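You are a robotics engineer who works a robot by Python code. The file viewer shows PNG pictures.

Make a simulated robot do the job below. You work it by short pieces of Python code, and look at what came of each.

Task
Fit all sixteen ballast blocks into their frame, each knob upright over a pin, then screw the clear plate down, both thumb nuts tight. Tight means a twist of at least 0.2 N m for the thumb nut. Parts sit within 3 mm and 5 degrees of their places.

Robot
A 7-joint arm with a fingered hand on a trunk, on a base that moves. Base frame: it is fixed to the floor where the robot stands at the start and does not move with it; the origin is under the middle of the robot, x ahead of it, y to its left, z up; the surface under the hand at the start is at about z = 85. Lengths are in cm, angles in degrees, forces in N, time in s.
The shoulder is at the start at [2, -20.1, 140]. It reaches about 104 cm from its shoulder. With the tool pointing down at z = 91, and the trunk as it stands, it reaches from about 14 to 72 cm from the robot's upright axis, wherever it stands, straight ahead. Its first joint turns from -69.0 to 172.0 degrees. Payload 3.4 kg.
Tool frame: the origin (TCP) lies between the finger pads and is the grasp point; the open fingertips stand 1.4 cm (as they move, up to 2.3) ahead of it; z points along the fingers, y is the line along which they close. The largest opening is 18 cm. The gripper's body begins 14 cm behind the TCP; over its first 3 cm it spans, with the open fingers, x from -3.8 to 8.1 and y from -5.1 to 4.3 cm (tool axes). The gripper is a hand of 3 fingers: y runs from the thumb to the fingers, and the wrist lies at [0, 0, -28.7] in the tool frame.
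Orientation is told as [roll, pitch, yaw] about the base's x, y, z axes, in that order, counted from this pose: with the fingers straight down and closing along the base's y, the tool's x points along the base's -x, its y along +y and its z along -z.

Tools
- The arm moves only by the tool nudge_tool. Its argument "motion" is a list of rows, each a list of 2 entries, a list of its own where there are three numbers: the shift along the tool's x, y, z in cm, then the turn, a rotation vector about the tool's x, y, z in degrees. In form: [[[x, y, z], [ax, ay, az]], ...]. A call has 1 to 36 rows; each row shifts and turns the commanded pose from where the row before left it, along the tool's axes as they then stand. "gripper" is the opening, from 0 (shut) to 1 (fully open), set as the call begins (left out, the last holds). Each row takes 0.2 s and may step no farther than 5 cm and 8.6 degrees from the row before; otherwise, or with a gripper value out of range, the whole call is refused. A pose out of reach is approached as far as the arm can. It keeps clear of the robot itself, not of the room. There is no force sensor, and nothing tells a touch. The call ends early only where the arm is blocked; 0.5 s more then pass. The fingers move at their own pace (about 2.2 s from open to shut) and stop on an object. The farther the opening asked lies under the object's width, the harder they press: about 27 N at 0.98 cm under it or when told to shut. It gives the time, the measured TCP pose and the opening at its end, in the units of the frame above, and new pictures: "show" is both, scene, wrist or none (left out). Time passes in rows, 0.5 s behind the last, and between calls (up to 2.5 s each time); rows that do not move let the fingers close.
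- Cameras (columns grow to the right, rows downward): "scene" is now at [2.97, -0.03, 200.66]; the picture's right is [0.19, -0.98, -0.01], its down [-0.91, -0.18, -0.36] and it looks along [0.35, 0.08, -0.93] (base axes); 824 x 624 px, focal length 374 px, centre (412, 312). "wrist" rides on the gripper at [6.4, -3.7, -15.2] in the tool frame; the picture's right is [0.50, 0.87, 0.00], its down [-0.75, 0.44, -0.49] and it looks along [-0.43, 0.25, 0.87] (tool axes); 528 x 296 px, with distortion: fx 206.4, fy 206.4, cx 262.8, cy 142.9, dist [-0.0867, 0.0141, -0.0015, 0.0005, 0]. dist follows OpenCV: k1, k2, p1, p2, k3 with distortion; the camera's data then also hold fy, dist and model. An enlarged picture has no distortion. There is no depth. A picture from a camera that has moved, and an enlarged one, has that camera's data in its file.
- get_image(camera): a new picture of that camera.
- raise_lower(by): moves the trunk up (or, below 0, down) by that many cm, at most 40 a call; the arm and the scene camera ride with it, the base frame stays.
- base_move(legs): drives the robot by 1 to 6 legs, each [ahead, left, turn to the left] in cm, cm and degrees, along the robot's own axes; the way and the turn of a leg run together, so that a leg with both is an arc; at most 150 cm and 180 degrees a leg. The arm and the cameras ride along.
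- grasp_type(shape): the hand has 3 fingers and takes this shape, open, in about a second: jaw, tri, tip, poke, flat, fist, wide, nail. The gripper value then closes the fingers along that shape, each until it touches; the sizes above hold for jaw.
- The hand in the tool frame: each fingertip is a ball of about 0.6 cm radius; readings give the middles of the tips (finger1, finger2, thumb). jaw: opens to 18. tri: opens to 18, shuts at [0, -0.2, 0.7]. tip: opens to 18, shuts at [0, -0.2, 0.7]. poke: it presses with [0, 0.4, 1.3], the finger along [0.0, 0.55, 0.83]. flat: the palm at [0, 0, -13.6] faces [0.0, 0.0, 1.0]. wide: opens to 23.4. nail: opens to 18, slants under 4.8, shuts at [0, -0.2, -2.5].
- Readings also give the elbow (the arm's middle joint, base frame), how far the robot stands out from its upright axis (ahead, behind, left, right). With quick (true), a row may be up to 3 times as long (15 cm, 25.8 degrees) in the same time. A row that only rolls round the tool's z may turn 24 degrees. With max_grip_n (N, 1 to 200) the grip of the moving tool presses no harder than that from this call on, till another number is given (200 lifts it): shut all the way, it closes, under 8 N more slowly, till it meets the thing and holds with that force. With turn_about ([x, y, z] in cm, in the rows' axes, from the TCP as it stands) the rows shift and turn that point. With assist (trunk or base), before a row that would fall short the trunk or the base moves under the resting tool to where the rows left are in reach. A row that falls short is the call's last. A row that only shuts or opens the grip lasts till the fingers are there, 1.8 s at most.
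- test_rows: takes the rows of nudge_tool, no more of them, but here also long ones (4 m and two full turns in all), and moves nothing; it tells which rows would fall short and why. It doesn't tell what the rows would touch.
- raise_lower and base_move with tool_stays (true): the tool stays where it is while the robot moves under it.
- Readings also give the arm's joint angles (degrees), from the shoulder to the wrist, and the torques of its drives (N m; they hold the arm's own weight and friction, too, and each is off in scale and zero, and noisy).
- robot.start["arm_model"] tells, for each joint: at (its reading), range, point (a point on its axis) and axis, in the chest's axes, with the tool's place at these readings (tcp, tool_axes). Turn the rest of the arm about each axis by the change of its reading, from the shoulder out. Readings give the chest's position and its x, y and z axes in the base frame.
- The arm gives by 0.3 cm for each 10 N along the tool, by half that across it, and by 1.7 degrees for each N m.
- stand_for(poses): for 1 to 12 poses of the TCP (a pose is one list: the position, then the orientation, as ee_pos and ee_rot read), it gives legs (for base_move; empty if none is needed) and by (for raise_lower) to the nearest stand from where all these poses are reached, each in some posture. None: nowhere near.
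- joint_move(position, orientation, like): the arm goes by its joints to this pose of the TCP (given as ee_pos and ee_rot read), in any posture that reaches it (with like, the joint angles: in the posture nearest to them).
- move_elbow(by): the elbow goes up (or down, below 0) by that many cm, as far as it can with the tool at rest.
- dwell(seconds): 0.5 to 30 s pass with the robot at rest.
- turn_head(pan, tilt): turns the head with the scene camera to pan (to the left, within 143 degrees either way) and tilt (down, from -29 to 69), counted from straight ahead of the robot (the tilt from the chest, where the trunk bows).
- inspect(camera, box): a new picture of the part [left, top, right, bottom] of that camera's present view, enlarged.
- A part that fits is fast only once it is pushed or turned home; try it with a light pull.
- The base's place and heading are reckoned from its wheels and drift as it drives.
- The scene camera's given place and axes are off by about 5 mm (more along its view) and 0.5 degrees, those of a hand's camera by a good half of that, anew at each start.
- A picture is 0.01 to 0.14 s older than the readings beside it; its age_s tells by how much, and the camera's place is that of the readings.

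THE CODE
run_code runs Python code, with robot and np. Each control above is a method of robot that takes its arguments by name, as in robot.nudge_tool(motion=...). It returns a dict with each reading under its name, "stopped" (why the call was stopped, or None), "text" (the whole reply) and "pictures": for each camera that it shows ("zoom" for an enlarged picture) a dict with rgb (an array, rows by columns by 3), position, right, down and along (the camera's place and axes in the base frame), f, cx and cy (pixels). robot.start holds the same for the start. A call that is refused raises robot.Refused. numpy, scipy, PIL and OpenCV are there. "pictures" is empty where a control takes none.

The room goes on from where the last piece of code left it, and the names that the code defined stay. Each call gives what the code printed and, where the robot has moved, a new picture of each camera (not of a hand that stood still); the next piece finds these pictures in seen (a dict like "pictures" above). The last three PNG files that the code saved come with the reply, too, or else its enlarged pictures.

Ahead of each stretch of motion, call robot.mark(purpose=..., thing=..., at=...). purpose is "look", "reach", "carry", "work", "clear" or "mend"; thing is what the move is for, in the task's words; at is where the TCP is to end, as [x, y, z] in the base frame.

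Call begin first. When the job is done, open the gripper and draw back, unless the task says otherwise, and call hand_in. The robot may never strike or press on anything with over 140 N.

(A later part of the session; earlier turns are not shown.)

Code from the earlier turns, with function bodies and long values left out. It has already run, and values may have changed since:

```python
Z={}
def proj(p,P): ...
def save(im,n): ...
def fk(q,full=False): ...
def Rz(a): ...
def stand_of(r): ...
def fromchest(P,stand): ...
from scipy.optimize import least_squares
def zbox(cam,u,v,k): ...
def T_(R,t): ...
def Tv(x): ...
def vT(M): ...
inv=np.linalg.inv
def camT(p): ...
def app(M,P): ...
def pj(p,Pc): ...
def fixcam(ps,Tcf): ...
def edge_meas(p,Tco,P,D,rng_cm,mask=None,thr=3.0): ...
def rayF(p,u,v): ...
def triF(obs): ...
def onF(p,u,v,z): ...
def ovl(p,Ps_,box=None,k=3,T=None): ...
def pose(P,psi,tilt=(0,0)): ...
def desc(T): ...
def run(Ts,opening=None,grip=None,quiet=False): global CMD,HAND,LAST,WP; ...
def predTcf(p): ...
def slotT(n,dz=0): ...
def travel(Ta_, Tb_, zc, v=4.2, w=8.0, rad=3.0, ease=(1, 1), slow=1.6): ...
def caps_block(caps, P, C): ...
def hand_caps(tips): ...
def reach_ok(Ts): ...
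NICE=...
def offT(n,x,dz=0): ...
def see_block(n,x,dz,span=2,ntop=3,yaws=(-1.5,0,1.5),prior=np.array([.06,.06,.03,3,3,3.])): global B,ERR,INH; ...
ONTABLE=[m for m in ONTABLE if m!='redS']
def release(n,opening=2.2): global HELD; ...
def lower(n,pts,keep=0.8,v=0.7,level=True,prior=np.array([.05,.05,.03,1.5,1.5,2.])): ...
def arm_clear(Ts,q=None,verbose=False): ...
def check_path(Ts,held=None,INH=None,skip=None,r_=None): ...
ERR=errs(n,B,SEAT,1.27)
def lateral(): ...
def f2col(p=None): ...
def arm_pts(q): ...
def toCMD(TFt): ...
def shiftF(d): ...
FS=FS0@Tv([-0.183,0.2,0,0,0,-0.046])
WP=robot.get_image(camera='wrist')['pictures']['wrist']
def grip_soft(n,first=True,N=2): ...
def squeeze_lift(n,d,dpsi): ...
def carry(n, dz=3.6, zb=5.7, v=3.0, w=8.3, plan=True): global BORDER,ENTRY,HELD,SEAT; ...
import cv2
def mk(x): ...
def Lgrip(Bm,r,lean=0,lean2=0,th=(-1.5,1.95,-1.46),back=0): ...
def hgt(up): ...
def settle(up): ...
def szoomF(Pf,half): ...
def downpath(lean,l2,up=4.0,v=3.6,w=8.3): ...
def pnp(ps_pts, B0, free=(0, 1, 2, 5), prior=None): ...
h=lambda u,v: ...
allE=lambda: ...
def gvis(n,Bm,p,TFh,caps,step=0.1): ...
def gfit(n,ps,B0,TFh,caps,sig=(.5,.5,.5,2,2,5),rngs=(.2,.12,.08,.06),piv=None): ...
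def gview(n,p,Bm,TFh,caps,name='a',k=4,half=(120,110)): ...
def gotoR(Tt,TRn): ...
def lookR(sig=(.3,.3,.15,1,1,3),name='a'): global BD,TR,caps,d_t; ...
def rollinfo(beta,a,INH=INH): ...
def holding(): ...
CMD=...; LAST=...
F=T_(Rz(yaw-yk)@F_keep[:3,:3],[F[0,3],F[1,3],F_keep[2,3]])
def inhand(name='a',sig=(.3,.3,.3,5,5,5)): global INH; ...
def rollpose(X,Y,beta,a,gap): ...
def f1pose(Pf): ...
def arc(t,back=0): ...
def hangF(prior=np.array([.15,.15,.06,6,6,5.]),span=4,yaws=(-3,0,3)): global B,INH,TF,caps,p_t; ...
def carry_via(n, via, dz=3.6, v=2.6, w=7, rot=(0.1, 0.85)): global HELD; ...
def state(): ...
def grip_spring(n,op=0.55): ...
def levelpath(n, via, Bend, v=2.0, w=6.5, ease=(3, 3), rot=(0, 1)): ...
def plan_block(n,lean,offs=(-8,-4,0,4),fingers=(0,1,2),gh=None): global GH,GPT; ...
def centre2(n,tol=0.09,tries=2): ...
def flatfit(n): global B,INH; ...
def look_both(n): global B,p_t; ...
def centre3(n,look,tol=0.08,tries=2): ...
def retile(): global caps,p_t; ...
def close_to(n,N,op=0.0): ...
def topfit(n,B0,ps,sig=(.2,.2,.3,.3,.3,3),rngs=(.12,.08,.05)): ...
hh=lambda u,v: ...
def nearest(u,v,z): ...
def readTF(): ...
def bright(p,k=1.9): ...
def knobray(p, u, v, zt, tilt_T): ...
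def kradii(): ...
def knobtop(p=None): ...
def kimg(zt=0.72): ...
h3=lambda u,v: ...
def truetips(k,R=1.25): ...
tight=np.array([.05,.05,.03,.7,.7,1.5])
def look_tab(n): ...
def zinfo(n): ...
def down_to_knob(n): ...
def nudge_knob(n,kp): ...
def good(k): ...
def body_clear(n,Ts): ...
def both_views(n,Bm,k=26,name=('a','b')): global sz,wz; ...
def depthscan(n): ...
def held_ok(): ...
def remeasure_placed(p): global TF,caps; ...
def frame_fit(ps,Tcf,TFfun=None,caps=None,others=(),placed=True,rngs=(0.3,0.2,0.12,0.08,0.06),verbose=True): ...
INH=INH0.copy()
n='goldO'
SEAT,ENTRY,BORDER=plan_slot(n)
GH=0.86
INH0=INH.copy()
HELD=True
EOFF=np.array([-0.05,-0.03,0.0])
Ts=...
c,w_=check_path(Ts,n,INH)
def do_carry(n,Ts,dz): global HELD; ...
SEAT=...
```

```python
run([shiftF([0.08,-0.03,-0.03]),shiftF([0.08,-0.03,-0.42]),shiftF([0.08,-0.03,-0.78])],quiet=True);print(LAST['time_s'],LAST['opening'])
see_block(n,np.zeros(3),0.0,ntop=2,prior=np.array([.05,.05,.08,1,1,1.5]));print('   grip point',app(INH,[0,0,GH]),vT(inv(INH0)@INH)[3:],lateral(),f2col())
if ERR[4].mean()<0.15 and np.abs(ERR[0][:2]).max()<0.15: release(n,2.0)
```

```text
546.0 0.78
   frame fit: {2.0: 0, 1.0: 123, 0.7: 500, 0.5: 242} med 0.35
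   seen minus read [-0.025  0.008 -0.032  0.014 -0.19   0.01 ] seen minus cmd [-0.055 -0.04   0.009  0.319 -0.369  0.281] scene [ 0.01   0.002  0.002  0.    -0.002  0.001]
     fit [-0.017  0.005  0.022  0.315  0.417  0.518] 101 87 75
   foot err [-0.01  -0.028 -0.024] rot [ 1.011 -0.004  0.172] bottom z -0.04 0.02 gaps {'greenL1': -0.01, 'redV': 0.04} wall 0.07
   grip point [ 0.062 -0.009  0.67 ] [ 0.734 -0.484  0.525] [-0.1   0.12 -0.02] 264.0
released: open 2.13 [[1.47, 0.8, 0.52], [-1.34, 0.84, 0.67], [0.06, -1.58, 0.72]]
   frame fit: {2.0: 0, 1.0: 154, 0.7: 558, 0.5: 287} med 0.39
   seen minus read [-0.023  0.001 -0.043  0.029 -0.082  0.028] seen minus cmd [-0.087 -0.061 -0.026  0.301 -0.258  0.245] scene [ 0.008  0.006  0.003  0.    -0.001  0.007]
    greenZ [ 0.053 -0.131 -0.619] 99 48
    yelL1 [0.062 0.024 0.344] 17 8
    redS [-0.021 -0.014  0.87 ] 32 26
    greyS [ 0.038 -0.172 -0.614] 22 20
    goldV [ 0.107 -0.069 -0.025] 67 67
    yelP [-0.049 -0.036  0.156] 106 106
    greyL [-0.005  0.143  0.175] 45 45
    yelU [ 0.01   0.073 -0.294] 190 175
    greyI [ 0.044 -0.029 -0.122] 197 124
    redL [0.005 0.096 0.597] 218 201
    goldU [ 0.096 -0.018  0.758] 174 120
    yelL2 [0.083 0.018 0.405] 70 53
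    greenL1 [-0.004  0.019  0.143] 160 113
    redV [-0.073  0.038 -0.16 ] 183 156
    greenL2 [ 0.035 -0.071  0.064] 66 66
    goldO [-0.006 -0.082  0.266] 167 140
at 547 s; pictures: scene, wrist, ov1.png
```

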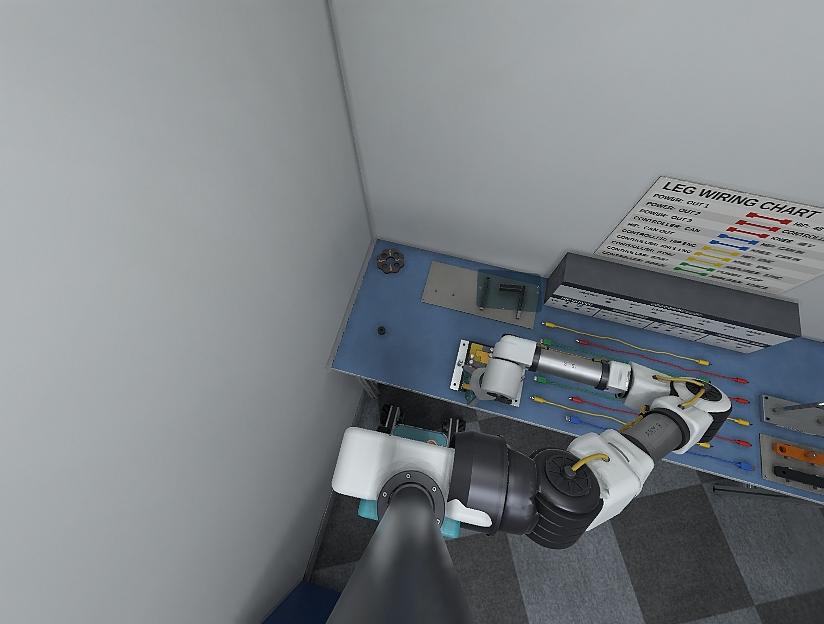

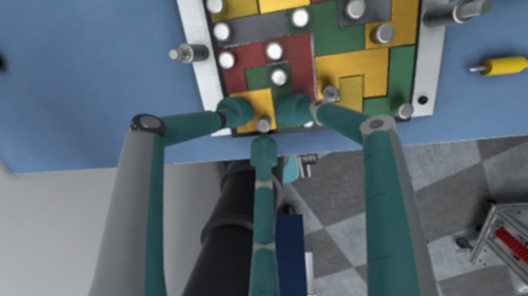

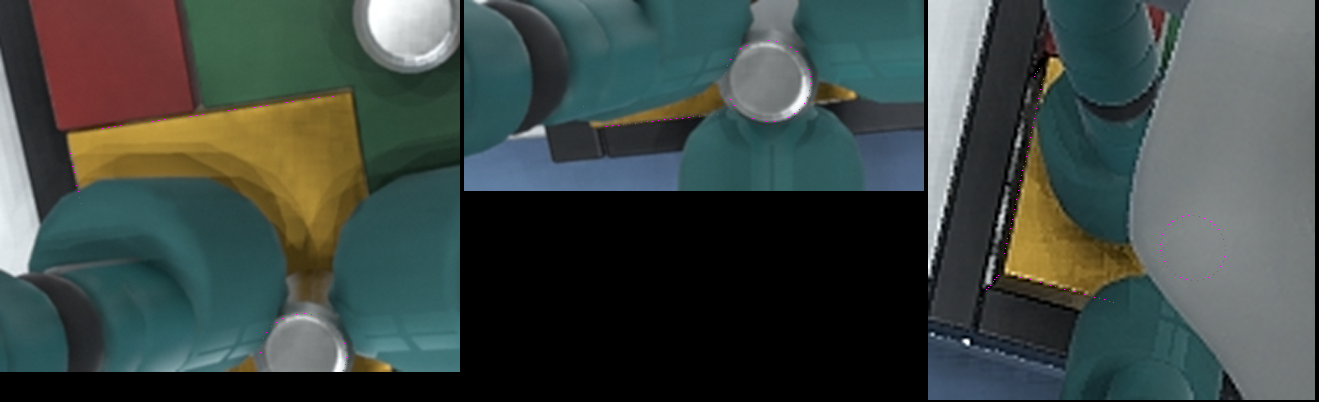

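```python
print({k:(type(v).__name__,len(v) if isinstance(v,list) else '') for k,v in Z.items()})
def campos(p): return inv(p['Tcf'])[:3,3].round(1)
for k in ('pl_s','back_plate2','plate_w3','plate_w2','f_w'): print(k,[ (campos(p).tolist(),p['rgb'].shape[:2],round(p['f'])) for p in Z[k] if 'Tcf' in p][:4])
def sheet(ps,cols=2,k=1.0,gain=1.4):
    ims=[cv2.resize(bright(p,gain)['rgb'],None,fx=k,fy=k,interpolation=cv2.INTER_CUBIC) for p in ps];H=max(i.shape[0] for i in ims);W=max(i.shape[1] for i in ims)
    o=np.zeros((H*((len(ims)+cols-1)//cols),W*cols,3),np.uint8)
    for j,i in enumerate(ims): o[j//cols*H:j//cols*H+i.shape[0],j%cols*W:j%cols*W+i.shape[1]]=i
    return o
save(sheet([Z['plate_w3'][i] for i in (0,2,1,3)]),'a');save(sheet(Z['pl_s'][1:],2),'b');save(sheet(Z['plate_w2'][:6]+Z['f_w'][:4]),'c')
```

```text
{'z0': ('dict', ''), 'z1': ('dict', ''), 'z2': ('dict', ''), 'z3': ('dict', ''), 'z4': ('dict', ''), 'z5': ('dict', ''), 'z6': ('dict', ''), 'z7': ('dict', ''), 'z8': ('dict', ''), 'w0': ('dict', ''), 'w1': ('dict', ''), 'w2': ('dict', ''), 'z9': ('dict', ''), 'z10': ('dict', ''), 'z11': ('dict', ''), 'z12': ('dict', ''), 'b_frame': ('dict', ''), 'b_near': ('dict', ''), 'b_far': ('dict', ''), 'b_plate': ('dict', ''), 'b_wframe': ('dict', ''), 'b_wplate': ('dict', ''), 'c_w': ('dict', ''), 'c_t': ('list', 3), 'c_s': ('dict', ''), 'c_b': ('list', 7), 'nutL_a': ('dict', ''), 'nutL_b': ('dict', ''), 'plate_w2': ('list', 2), 'fr9': ('dict', ''), 'd_s': ('dict', ''), 'd_w': ('dict', ''), 'd_w2': ('dict', ''), 'e_plate': ('dict', ''), 'e_frame': ('dict', ''), 'e_left': ('dict', ''), 'f_w': ('list', 3), 'y2_s': ('dict', ''), 'y2_w': ('dict', ''), 'BD0': ('ndarray', ''), 'back_plate': ('dict', ''), 'back_plate2': ('list', 3), 'back_nutR': ('dict', ''), 'back_nutL':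 ('dict', ''), 's12': ('dict', ''), 'nutL_c': ('dict', ''), 'frame_tiles1': ('list', 9), 'pz': ('dict', ''), 'plate_w3': ('list', 7), 's14': ('dict', ''), 'pl_s': ('list', 4), 'nutR_s': ('dict', ''), 'nutL_s': ('dict', ''), 'nutL_d': ('dict', '')}
pl_s [([-29.8, 14.8, 114.1], (624, 824), 3737), ([-29.8, 14.8, 114.1], (624, 824), 5978), ([-29.8, 14.8, 114.1], (624, 824), 5978), ([-29.8, 14.8, 114.1], (624, 824), 5978)]
back_plate2 [([-48.7, 15.7, 114.1], (624, 824), 2616), ([-48.7, 15.7, 114.1], (624, 824), 2614), ([-48.7, 15.7, 114.1], (624, 824), 2616)]
plate_w3 [([13.7, 17.5, 19.5], (296, 528), 768), ([13.7, 17.5, 19.5], (296, 528), 702), ([13.7, 17.5, 19.5], (296, 528), 693), ([13.7, 17.5, 19.5], (296, 528), 650)]
plate_w2 [([19.0, 22.6, 17.6], (296, 528), 516), ([19.0, 22.6, 17.6], (296, 528), 512)]
f_w [([-14.3, 2.6, 33.4], (296, 528), 551), ([-14.3, 2.6, 33.4], (296, 528), 554), ([-14.3, 2.6, 33.4], (296, 528), 1205)]
at 547 s; pictures: a.png, b.png, c.png
```

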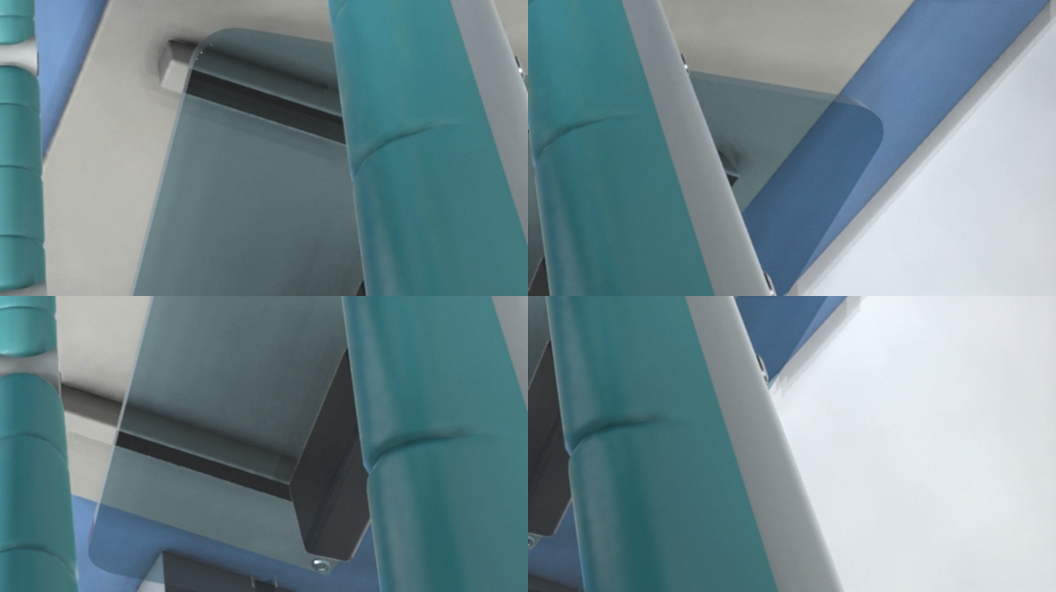

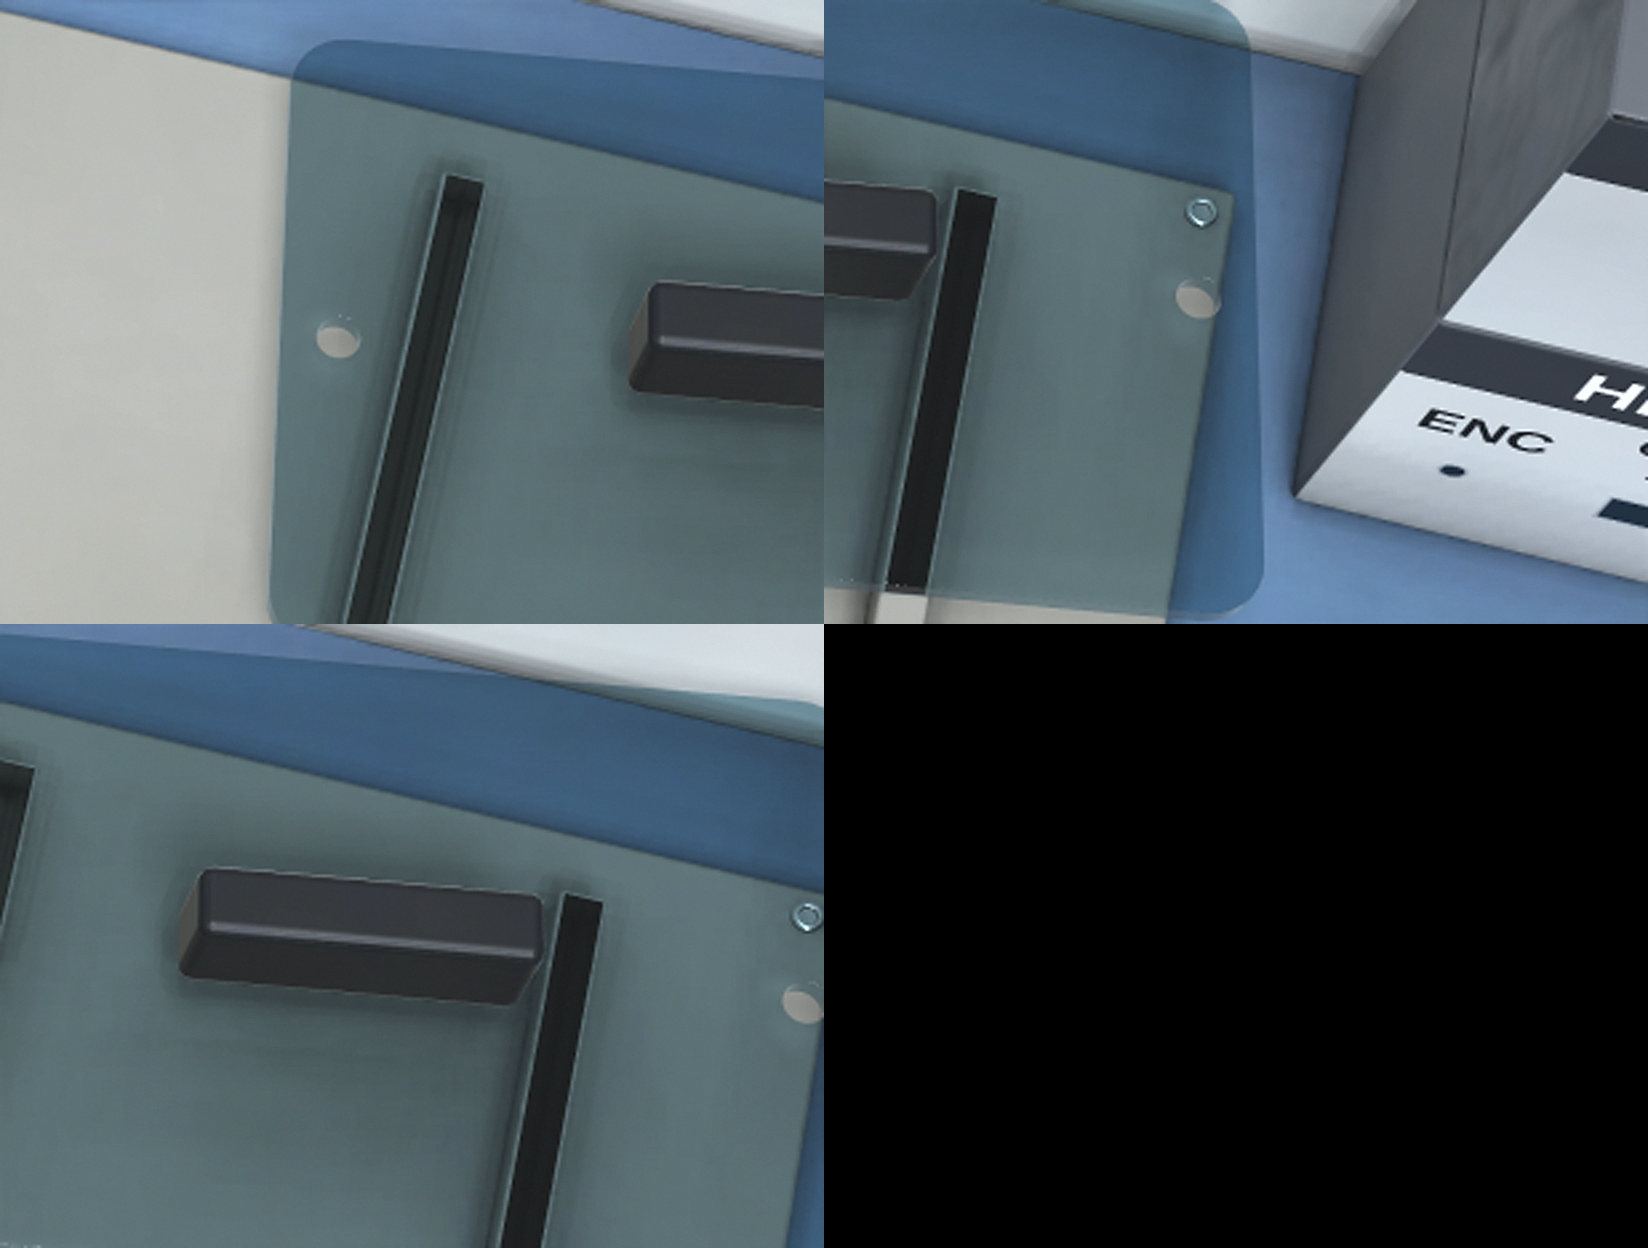

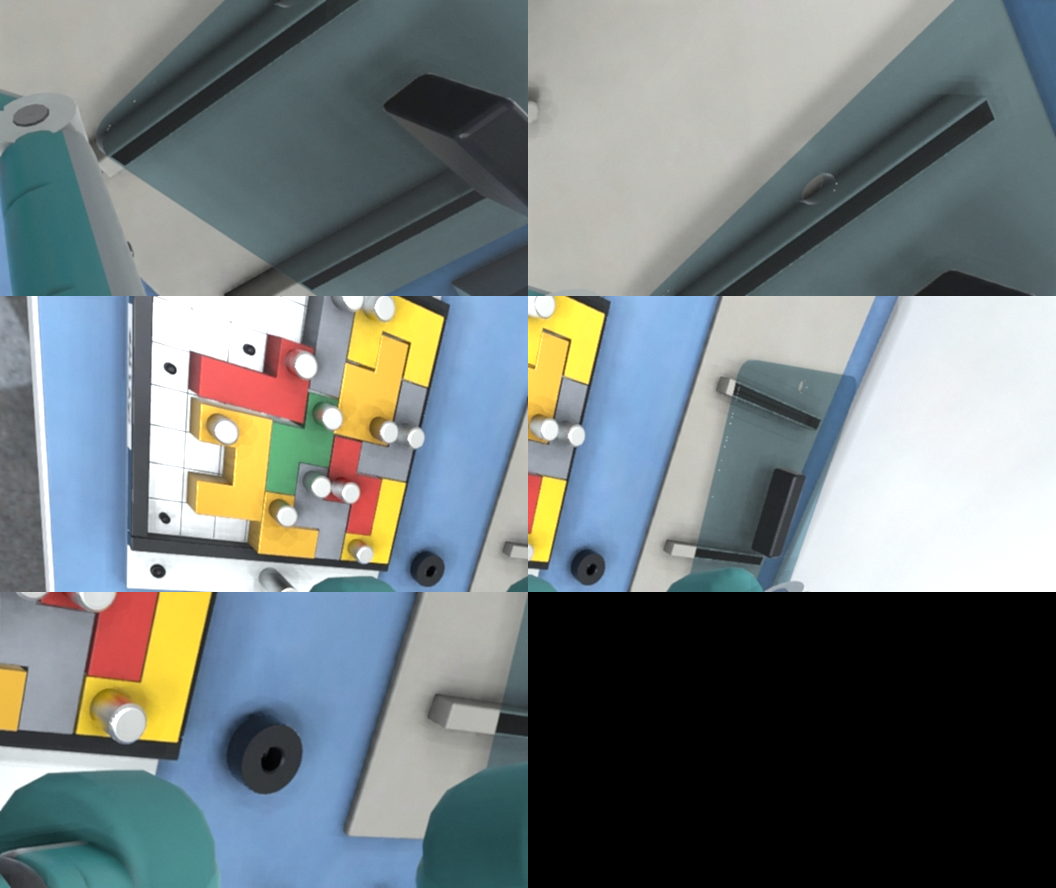

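```python
s0,s1,s2,s3=Z['pl_s'];w0,w1=Z['plate_w2'];bk=Z['back_plate']
print('hole L',triF([(s1,339,338),(w1,291,189),(bk,8,378)]))
print('rail L far-left',triF([(s1,446,175),(w1,459,100),(bk,61,235)]),'far-right',triF([(s1,484,182),(w1,466,118),(bk,94,235)]))
print('handle bottom near-left',triF([(s3,181,349),(w0,385,106),(bk,245,359)]))
hl=triF([(s1,339,338),(w1,291,189)])[0];zp=hl[2];print(hl)
hr=onF(s2,374,298,zp);print('hole R',hr,onF(bk,733,274,zp),np.linalg.norm(hr-hl),np.degrees(np.arctan2(*(hl-hr)[[1,0]]))-90)
for nm,p,uv in (('left edge',s1,(292,80)),('left edge',s1,(269,600)),('far edge',s1,(345,39)),('far edge',s1,(820,77)),('right edge',s2,(427,60)),('right edge',s2,(440,570)),('near edge',s2,(20,589)),('near edge',s2,(370,617))): print(nm,onF(p,*uv,zp).round(2))
print('power unit corner',onF(s2,472,497,-0.81),onF(s2,536,72,-0.81))
```

```text
hole L (array([26.792,  8.343,  1.353]), array([0.042, 0.015, 0.051]))
rail L far-left (array([31.301,  6.907,  0.97 ]), array([0.022, 0.024, 0.015])) far-right (array([31.392,  6.072,  0.848]), array([0.052, 0.04 , 0.036]))
handle bottom near-left (array([27.11 ,  2.367,  1.656]), array([0.018, 0.03 , 0.012]))
[26.797  8.36   1.399]
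hole R [ 29.895 -10.132   1.399] [ 29.911 -10.155   1.399] 18.7494736979579 9.51031497842672
left edge [32.45 10.51  1.4 ]
left edge [20.67  8.56  1.4 ]
far edge [33.69  9.63  1.4 ]
far edge [35.37 -0.19  1.4 ]
right edge [ 35.61 -10.4    1.4 ]
right edge [ 24.24 -12.3    1.4 ]
near edge [21.64 -4.2   1.4 ]
near edge [ 22.86 -11.09   1.4 ]
power unit corner [ 27.088 -13.231  -0.81 ] [ 37.206 -13.162  -0.81 ]
at 547 s; pictures: none, as the robot has not moved
```

```python
PM=dict(w=7.1,l=10.72,t=0.5,rc=1.2,rh=0.5,hs=9.42,hw=0.8,hl=3.5,hh=2.6,hr=0.25)
PLT=T_(Rz(9.5),[28.38,-0.9,1.05])   # origin: middle of the underside
def plate_edges(PM,C,parts='ohb',step=0.25):
    # C: camera in plate axes; returns points, directions, kind
    w,l,t,rc=PM['w'],PM['l'],PM['t'],PM['rc'];P=[];D=[];K=[]
    if 'o' in parts:
        for sx,sy in ((1,0),(-1,0),(0,1),(0,-1)):
            a=(l if sx else w)-rc
            for u in np.arange(-a,a,step):
                p=np.array([sx*w,u,0]) if sx else np.array([u,sy*l,0]);nrm=np.array([sx,sy,0]);face=(C-p)@nrm>0
                P.append(p+[0,0,0 if face else t]);D.append([abs(sy),abs(sx),0]);K.append(0)
    if 'h' in parts:
        for s in (1,-1):
            c=np.array([0,s*PM['hs'],0])
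            for a in np.radians(np.arange(0,360,12)):
                nrm=np.array([np.cos(a),np.sin(a),0]);p=c+PM['rh']*nrm;d=(C-p)/np.linalg.norm(C-p);cs=(d@nrm)/np.linalg.norm(d[:2])
                sh=t*np.linalg.norm(d[:2])/d[2]
                if abs(cs)*PM['rh']>0.6*sh: P.append(p+[0,0,t if cs>0 else 0]);D.append([-nrm[1],nrm[0],0]);K.append(1)
    if 'b' in parts:
        hw,hl,hh,hr=PM['hw'],PM['hl'],PM['hh'],PM['hr']
        for sx,sy in ((1,0),(-1,0),(0,1),(0,-1)):
            a=(hl if sx else hw)-hr-0.1;nrm=np.array([sx,sy,0.])
            for u in np.arange(-a,a,step*0.6):
                p=np.array([sx*hw,u,t]) if sx else np.array([u,sy*hl,t]);dd=np.array([abs(sy),abs(sx),0.])
                if (C-p)@nrm>0: c=p-hr*nrm+[0,0,hr];sg=-1
                else: c=p-hr*nrm+[0,0,hh-hr];sg=1
                v=np.cross(C-c,dd);v/=np.linalg.norm(v);v*=np.sign(v@nrm);P.append(c+hr*v);D.append(dd);K.append(2)
        for sx in (1,-1):
            for sy in (1,-1):
                c=np.array([sx*(hw-hr),sy*(hl-hr),t])
                if ((C-c)[0]*sx>0)!=((C-c)[1]*sy>0):
                    v=np.cross(C-c,[0,0,1]);v/=np.linalg.norm(v);v*=np.sign(v@[sx,sy,0])
                    for z in np.arange(hr+0.1,hh-hr,0.2): P.append(c+hr*v+[0,0,z]);D.append([0,0,1]);K.append(2)
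    return np.array(P,float),np.array(D,float),np.array(K)
def plate_fit(ps,PL,PM,keys=(),rngs=(.3,.2,.12,.08),sig=(.5,.5,.3,.05,.05,2),TFh=None,caps=None,parts='ohb',verbose=True):
    PL0=PL.copy();PM=dict(PM);PM0=dict(PM)
    for rg in rngs:
        MM=[]
        for p in ps:
            C=inv(p['Tcf']@PL)[:3,3];P,D,K=plate_edges(PM,C,parts);v=np.ones(len(P),bool)
            if TFh is not None: v&=~caps_block(caps,app(inv(TFh)@PL,P),app(inv(TFh)@PL,C))
            ii=np.where(v)[0];idx,uv,nn=edge_meas(p,p['Tcf']@PL,P[ii],D[ii],rg,None,thr=1.5);MM.append((p,P[ii][idx],uv,nn,K[ii][idx],C))
        def defo(P,K,dv):
            d=dict.fromkeys(PM,0.);d.update(dv);Q=P.copy();o=K==0;b=K==2;h_=K==1
            ex=o&(abs(abs(P[:,0])-PM['w'])<1e-6);Q[ex,0]+=np.sign(P[ex,0])*d['w'];ey=o&~ex;Q[ey,1]+=np.sign(P[ey,1])*d['l']
            Q[(o|h_)&(P[:,2]>0.01),2]+=d['t'];c=np.c_[0*P[h_,0],np.sign(P[h_,1])*PM['hs']];Q[h_,:2]+=(P[h_,:2]-c)/PM['rh']*d['rh']+c/PM['hs']*d['hs']
            Q[b,0]+=P[b,0]/PM['hw']*d['hw'];Q[b,1]+=P[b,1]/PM['hl']*d['hl'];Q[b,2]+=d['t']+(P[b,2]-PM['t'])/PM['hh']*d['hh'];return Q
        def res(x):
            T=PL@Tv(x[:6]);dv=dict(zip(keys,x[6:]));o=[((pj(p,app(p['Tcf']@T,defo(P,K,dv)))-uv)*nn).sum(1)*np.where(K==1,1.5,1) for p,P,uv,nn,K,C in MM if len(P)]
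            o.append(np.repeat(np.r_[vT(inv(PL0)@T)/np.array(sig),[(PM[k]+dv[k]-PM0[k])/0.3 for k in keys]]/6,36));return np.concatenate(o)
        s=least_squares(res,np.zeros(6+len(keys)),loss='cauchy',f_scale=1.0);PL=PL@Tv(s.x[:6])
        for k,v in zip(keys,s.x[6:]): PM[k]+=v
    nd=sum(len(m[1]) for m in MM);f_=abs(s.fun[:nd])
    if verbose: print('   plate fit',[(len(m[1]),int((m[4]==1).sum())) for m in MM],'inl',(f_<1).mean().round(2),'pose',PL[:3,3].round(3),np.degrees(np.arctan2(PL[1,0],PL[0,0])).round(2),'tilt',np.degrees(PL[:2,2]).round(2))
    return PL,PM
def plate_ovl(p,PL,k=1,gain=1.3,box=None):
    P,D,K=plate_edges(PM,inv(p['Tcf']@PL)[:3,3],step=0.1);return ovl(bright(p,gain),[app(PL,P)],box,k)
views=[s1,s2,s3,bk,w0,w1]+Z['plate_w3'][:4]
PLT,PM=plate_fit(views,PLT,PM,keys=('w','l','t','rh','hw','hl','hh'),rngs=(.4,.3,.2,.12,.1));print({k:round(float(v),2) for k,v in PM.items()})
save(plate_ovl(s0,PLT,1.5),'a');save(np.vstack([plate_ovl(w0,PLT,2),plate_ovl(w1,PLT,2)]),'b');save(plate_ovl(Z['plate_w3'][1],PLT,2),'c')
```

```text
plate fit [(166, 24), (131, 22), (197, 16), (326, 30), (80, 0), (58, 15), (39, 5), (137, 0), (20, 6), (36, 0)] inl 0.7 pose [28.405 -0.907  0.842] 9.5 tilt [ 0.11 -0.12]
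{'w': 6.97, 'l': 10.56, 't': 0.53, 'rc': 1.2, 'rh': 0.48, 'hs': 9.42, 'hw': 0.76, 'hl': 3.45, 'hh': 2.41, 'hr': 0.25}
at 547 s; pictures: a.png, b.png, c.png
```

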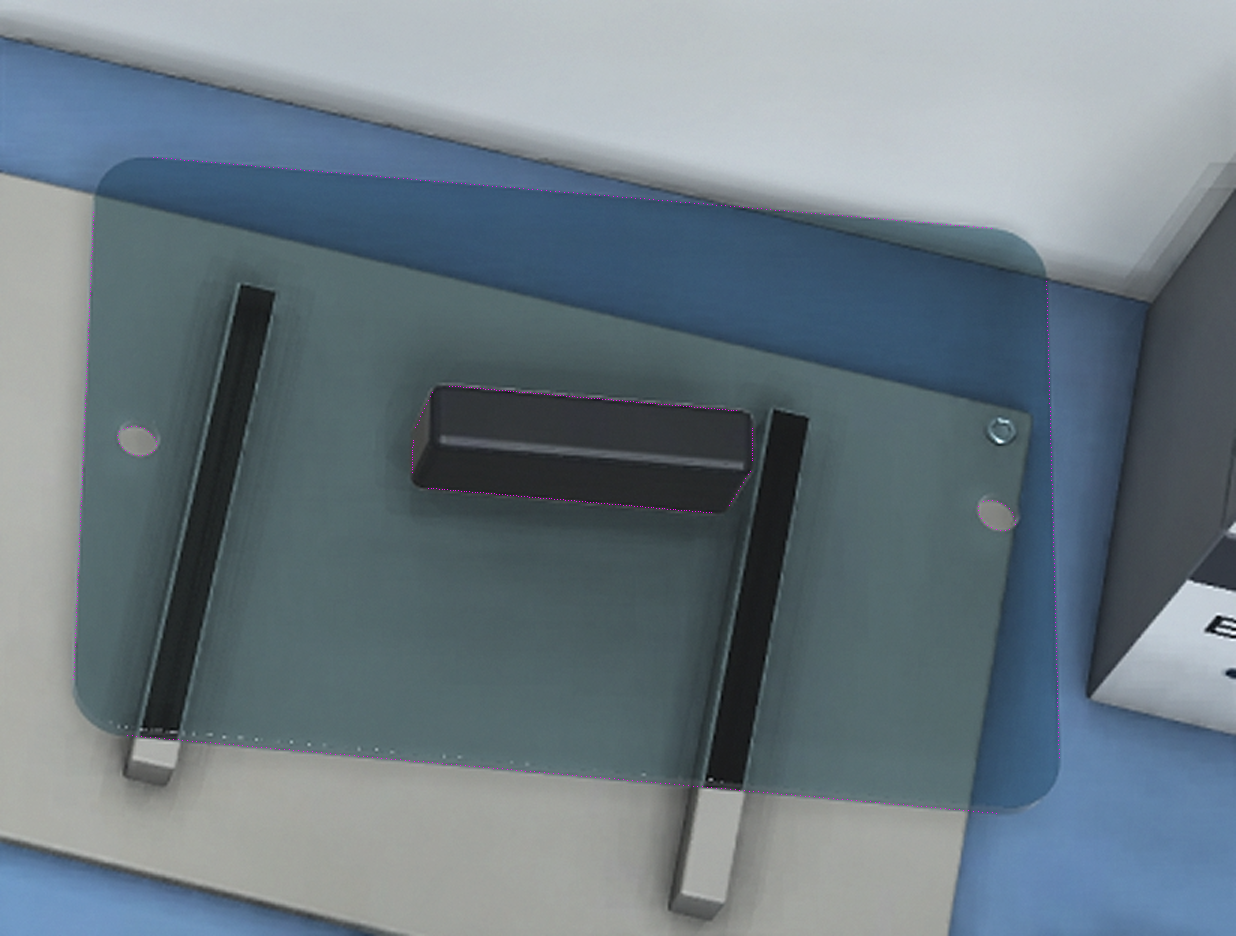

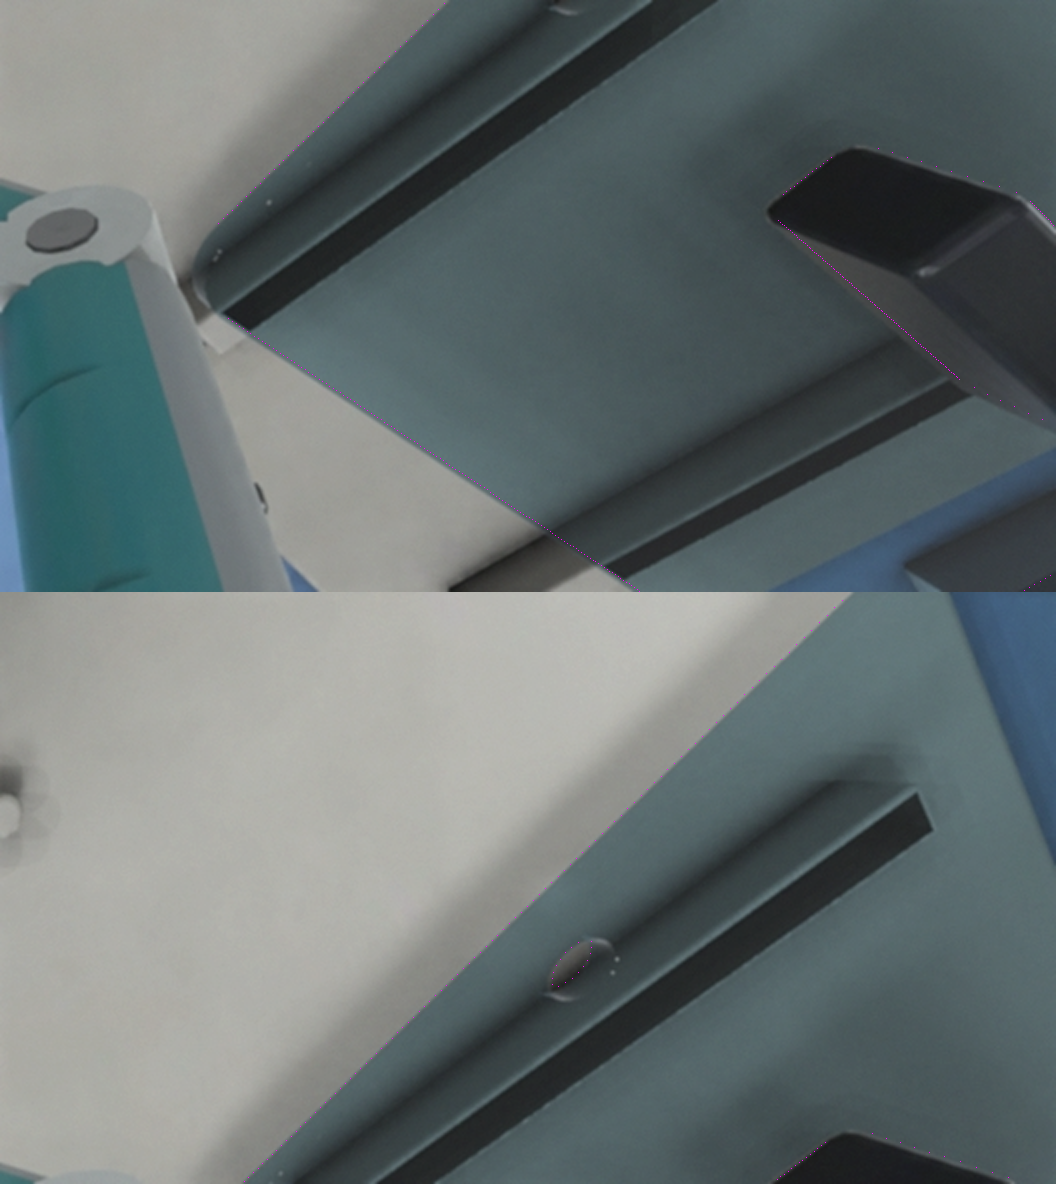

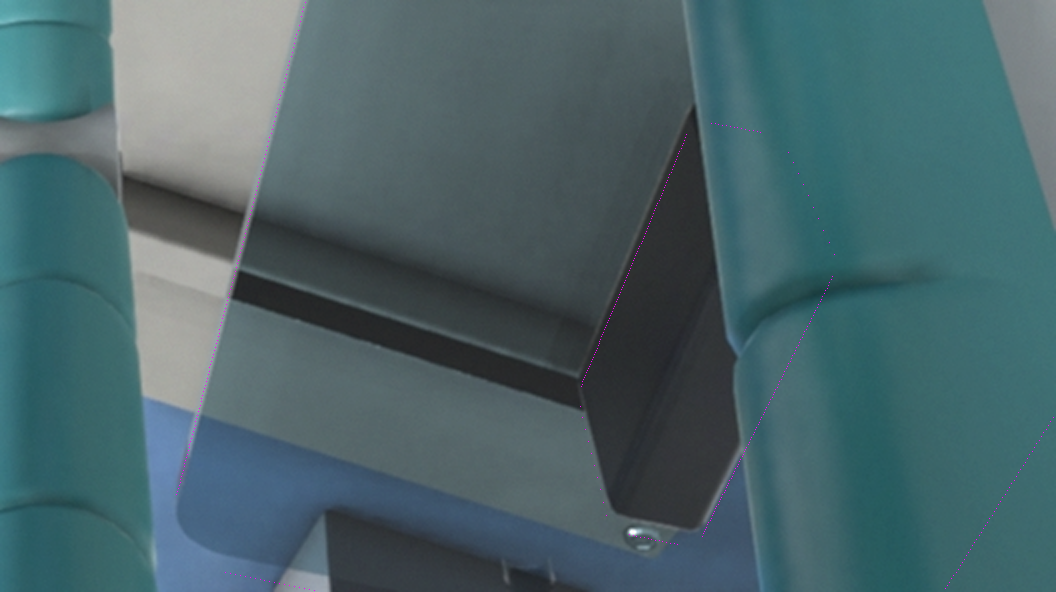

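```python
n='plate';HELD=False;print(ONTABLE)
HG=1.35
def handle_pose(PL,lean,yc=-0.52,up=0):
    T=pose([0,0,0],270,(0,-lean));T[:3,3]=np.array([0,0,PM['t']+HG+up])-T[:3,:3]@[0,yc,0.7];return PL@T
print('unit top corner',[triF([(s2,790,113),(Z['b_wplate'],0,0)]) if 0 else None])
for lean in (0,4,7,10):
    Ts=travel(CMD,F@handle_pose(PLT,lean,up=1.9),F[2,3]+7.6,rad=2.6);a=arm_clear(Ts+[F@handle_pose(PLT,lean)]);q=a[2];SD=stand_of(LAST)
    W=app(inv(F),np.array([fromchest(p,SD) for p in fk(q,True)[2]]));print(lean,a,reach_ok(Ts),'elbow',W[3].round(1),'wrist',W[5].round(1))
S=robot.get_image(camera='scene')['pictures']['scene'];S['Tcf']=inv(camT(S))@FS
o,d=rayF(s2,790,113);print('unit front-top corner',o+d*(-13.2-o[1])/d[1])
```

```text
[]
unit top corner [None]
0 (np.float64(43.3), np.float64(-0.3), array([  75.,   36.,  -99.,   64.,  -93.,   69., -156.])) True elbow [  3.5 -22.3  45.2] wrist [29.1 -1.2 32.1]
4 (np.float64(43.3), np.float64(1.3), array([  76.,   38., -101.,   70.,  -96.,   64., -152.])) True elbow [  3.  -23.5  45.9] wrist [26.7 -0.7 32. ]
7 (np.float64(43.3), np.float64(2.6), array([  77.,   40., -102.,   73.,  -98.,   61., -149.])) True elbow [  2.4 -24.6  46.5] wrist [25.7 -1.6 32.3]
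10 (np.float64(43.3), np.float64(3.9), array([  77.,   42., -103.,   77., -100.,   58., -145.])) True elbow [  1.7 -25.8  46.7] wrist [23.8 -2.  31.8]
unit front-top corner [ 26.944 -13.2    17.388]
at 547 s; pictures: scene, wrist
```

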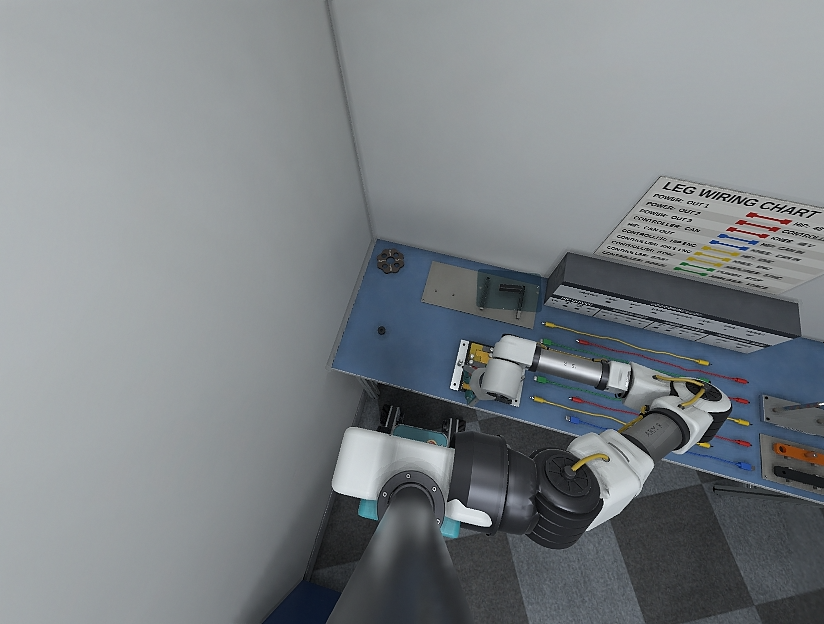

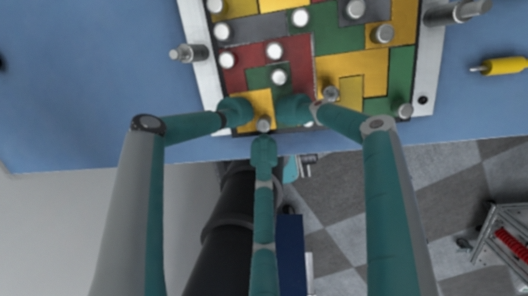

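```python
def handle_pose(PL,lean,yc=-0.58,up=0):
    T=pose([0,0,0],90,(0,-lean));T[:3,3]=np.array([0,0,PM['t']+HG+up])-T[:3,:3]@[0,yc,0.7];return PL@T
for lean in (6,8,10):
    Ts=travel(CMD,F@handle_pose(PLT,lean,up=1.9),F[2,3]+7.6,rad=2.6);a=arm_clear(Ts+[F@handle_pose(PLT,lean)]);q=a[2];SD=stand_of(LAST)
    W=app(inv(F),np.array([fromchest(p,SD) for p in fk(q,True)[2]]));print(lean,a,reach_ok(Ts),'elbow',W[3].round(1),'wrist',W[5].round(1));check_path(Ts)
q=np.array(LAST['joint angles']);cs,pts=arm_pts(q);p=szoomF([-5,-3,30],4.5);im=p['rgb'].copy()
for a,b,r_ in cs[1:5]:
    for u in np.linspace(0,1,4):
        c=app(inv(F),fromchest(a+(b-a)*u,SD));pc=app(p['Tcf'],c);uv=pj(p,pc[None])[0];cv2.circle(im,(int(uv[0]),int(uv[1])),int(p['f']*(4.6 if r_<7 else r_)/pc[2]),(255,0,255),1)
save(im,'a')
```

```text
6 (np.float64(43.3), np.float64(3.3), array([  65.,   41.,  -83.,   75., -108.,   71.,   30.])) True elbow [  0.3 -25.3  41.5] wrist [24.7 -1.2 31.7]
   path: 13 rows; clearance block 9.00  fingers 0.31 goldO@0 left wall 40.1 back wall 3.2
8 (np.float64(43.3), np.float64(4.2), array([  65.,   43.,  -83.,   77., -110.,   69.,   31.])) True elbow [ -0.3 -26.5  41.8] wrist [24.1 -2.3 31.8]
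   path: 13 rows; clearance block 9.00  fingers 0.31 goldO@0 left wall 40.1 back wall 3.5
10 (np.float64(43.3), np.float64(5.1), array([  64.,   44.,  -83.,   80., -112.,   68.,   33.])) True elbow [ -0.9 -27.   41.5] wrist [22.5 -2.1 31.2]
   path: 13 rows; clearance block 9.00  fingers 0.31 goldO@0 left wall 40.1 back wall 3.9
at 547 s; pictures: scene, wrist, a.png
```

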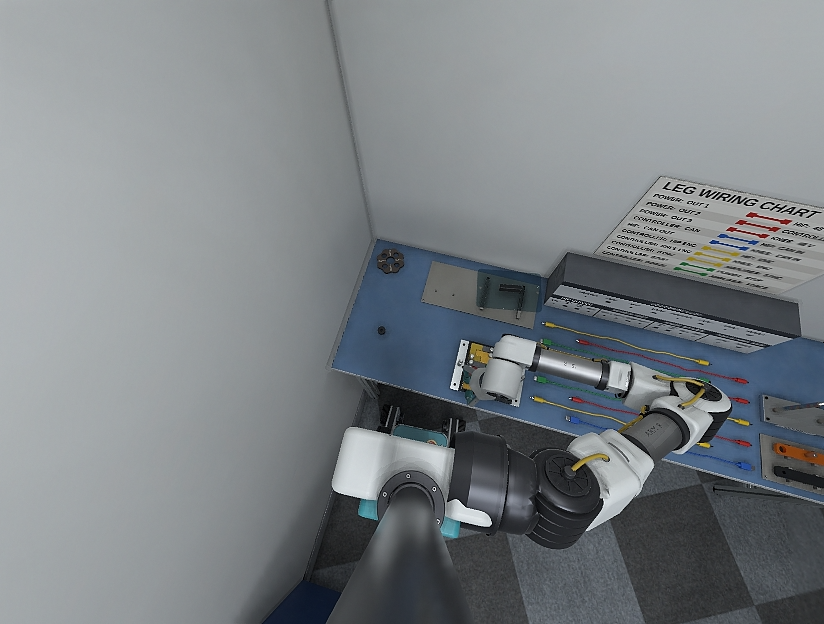

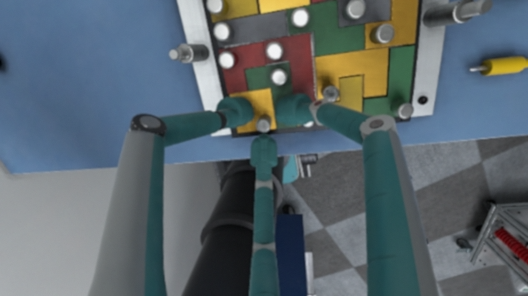

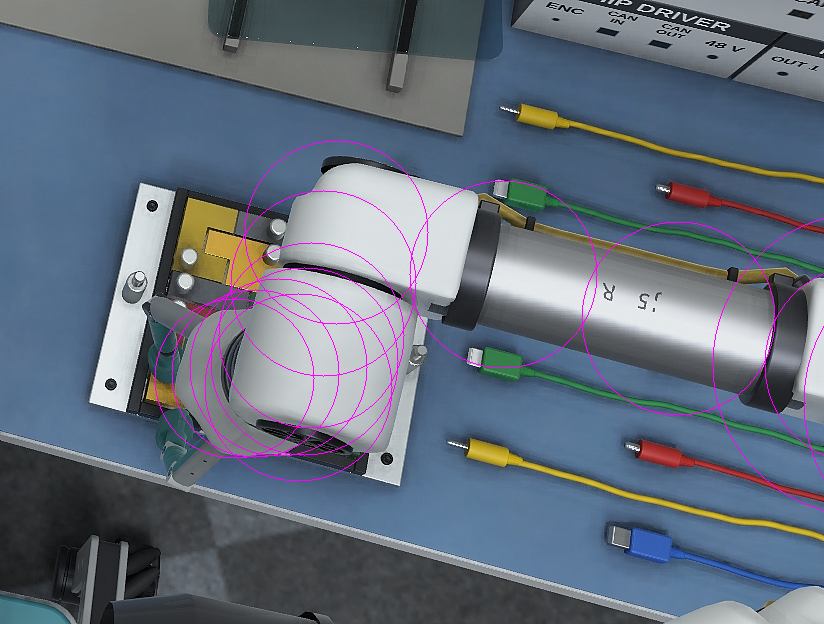

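```python
LEAN=6;Tg=handle_pose(PLT,LEAN)
Ts=travel(CMD,F@handle_pose(PLT,LEAN,up=2.3),F[2,3]+7.4,rad=2.4,v=3.8);c,w_=check_path(Ts);print(arm_clear(Ts))
robot.mark(purpose="reach",thing="clear plate",at=[float(x) for x in (F@Tg)[:3,3]])
r=run(Ts)
def plate_tiles():
    T0=predTcf(WP);W=dict(WP);ps=[]
    for Pp,k in (([0,0,1.5],3.2),([0,9.42,.3],4),([0,-9.42,.3],4),([6,6,0],3),([6,-5,0],3),([-6,6,0],3),([-6,-5,0],3)):
        c=proj(WP,app(F@PLT,Pp));ps.append(zbox('wrist',float(np.clip(c[0],0,527)),float(np.clip(c[1],0,295)),k))
    fixcam(ps,T0);return ps
pt=plate_tiles();TF=readTF();caps=hand_caps(LAST['fingertips'])
PLw,_=plate_fit(pt,PLT,PM,TFh=TF,caps=caps,sig=(.4,.4,.2,.3,.3,1))
save(np.vstack([np.hstack([plate_ovl(pt[i],PLw) for i in (0,1)]),np.hstack([plate_ovl(pt[i],PLw) for i in (2,4)])]),'a')
Z['s16']=szoomF([0,0,1],9);save(Z['s16']['rgb'],'b');print(desc(inv(PLw)@TF),desc(inv(PLT)@inv(F)@CMD))
```

```text
path: 13 rows; clearance block 9.00  fingers 0.31 goldO@0 left wall 40.1 back wall 3.2
(np.float64(43.3), np.float64(3.3), array([  67.,   42.,  -82.,   77., -108.,   73.,   30.]))
t 550.4 open 2.02 cmd [71.135 -6.742 91.497 99.687  1.124 -5.836] hand-cmd [ 0.22   0.109 -0.05  -0.29  -0.052  0.199]
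   q [67.9, 41.8, -82.8, 77.7, -107.7, 74.0, 31.4] tq [20.91, 2.69, 8.76, 2.19, 0.66, -0.21, 0.06] tips [[1.47, 0.91, 0.71], [-1.34, 0.84, 0.67], [0.06, -1.58, 0.72]] trunk 4.0
   plate fit [(100, 0), (85, 18), (58, 28), (105, 13), (91, 21), (122, 18), (84, 0)] inl 0.78 pose [28.555 -0.719  0.829] 9.41 tilt [-0.16  0.18]
[-0.576 -0.116  4.782 89.772  0.293 -5.557] [-0.65   0.     4.819 90.    -0.    -6.   ]
at 550 s; pictures: scene, wrist, a.png, b.png
```

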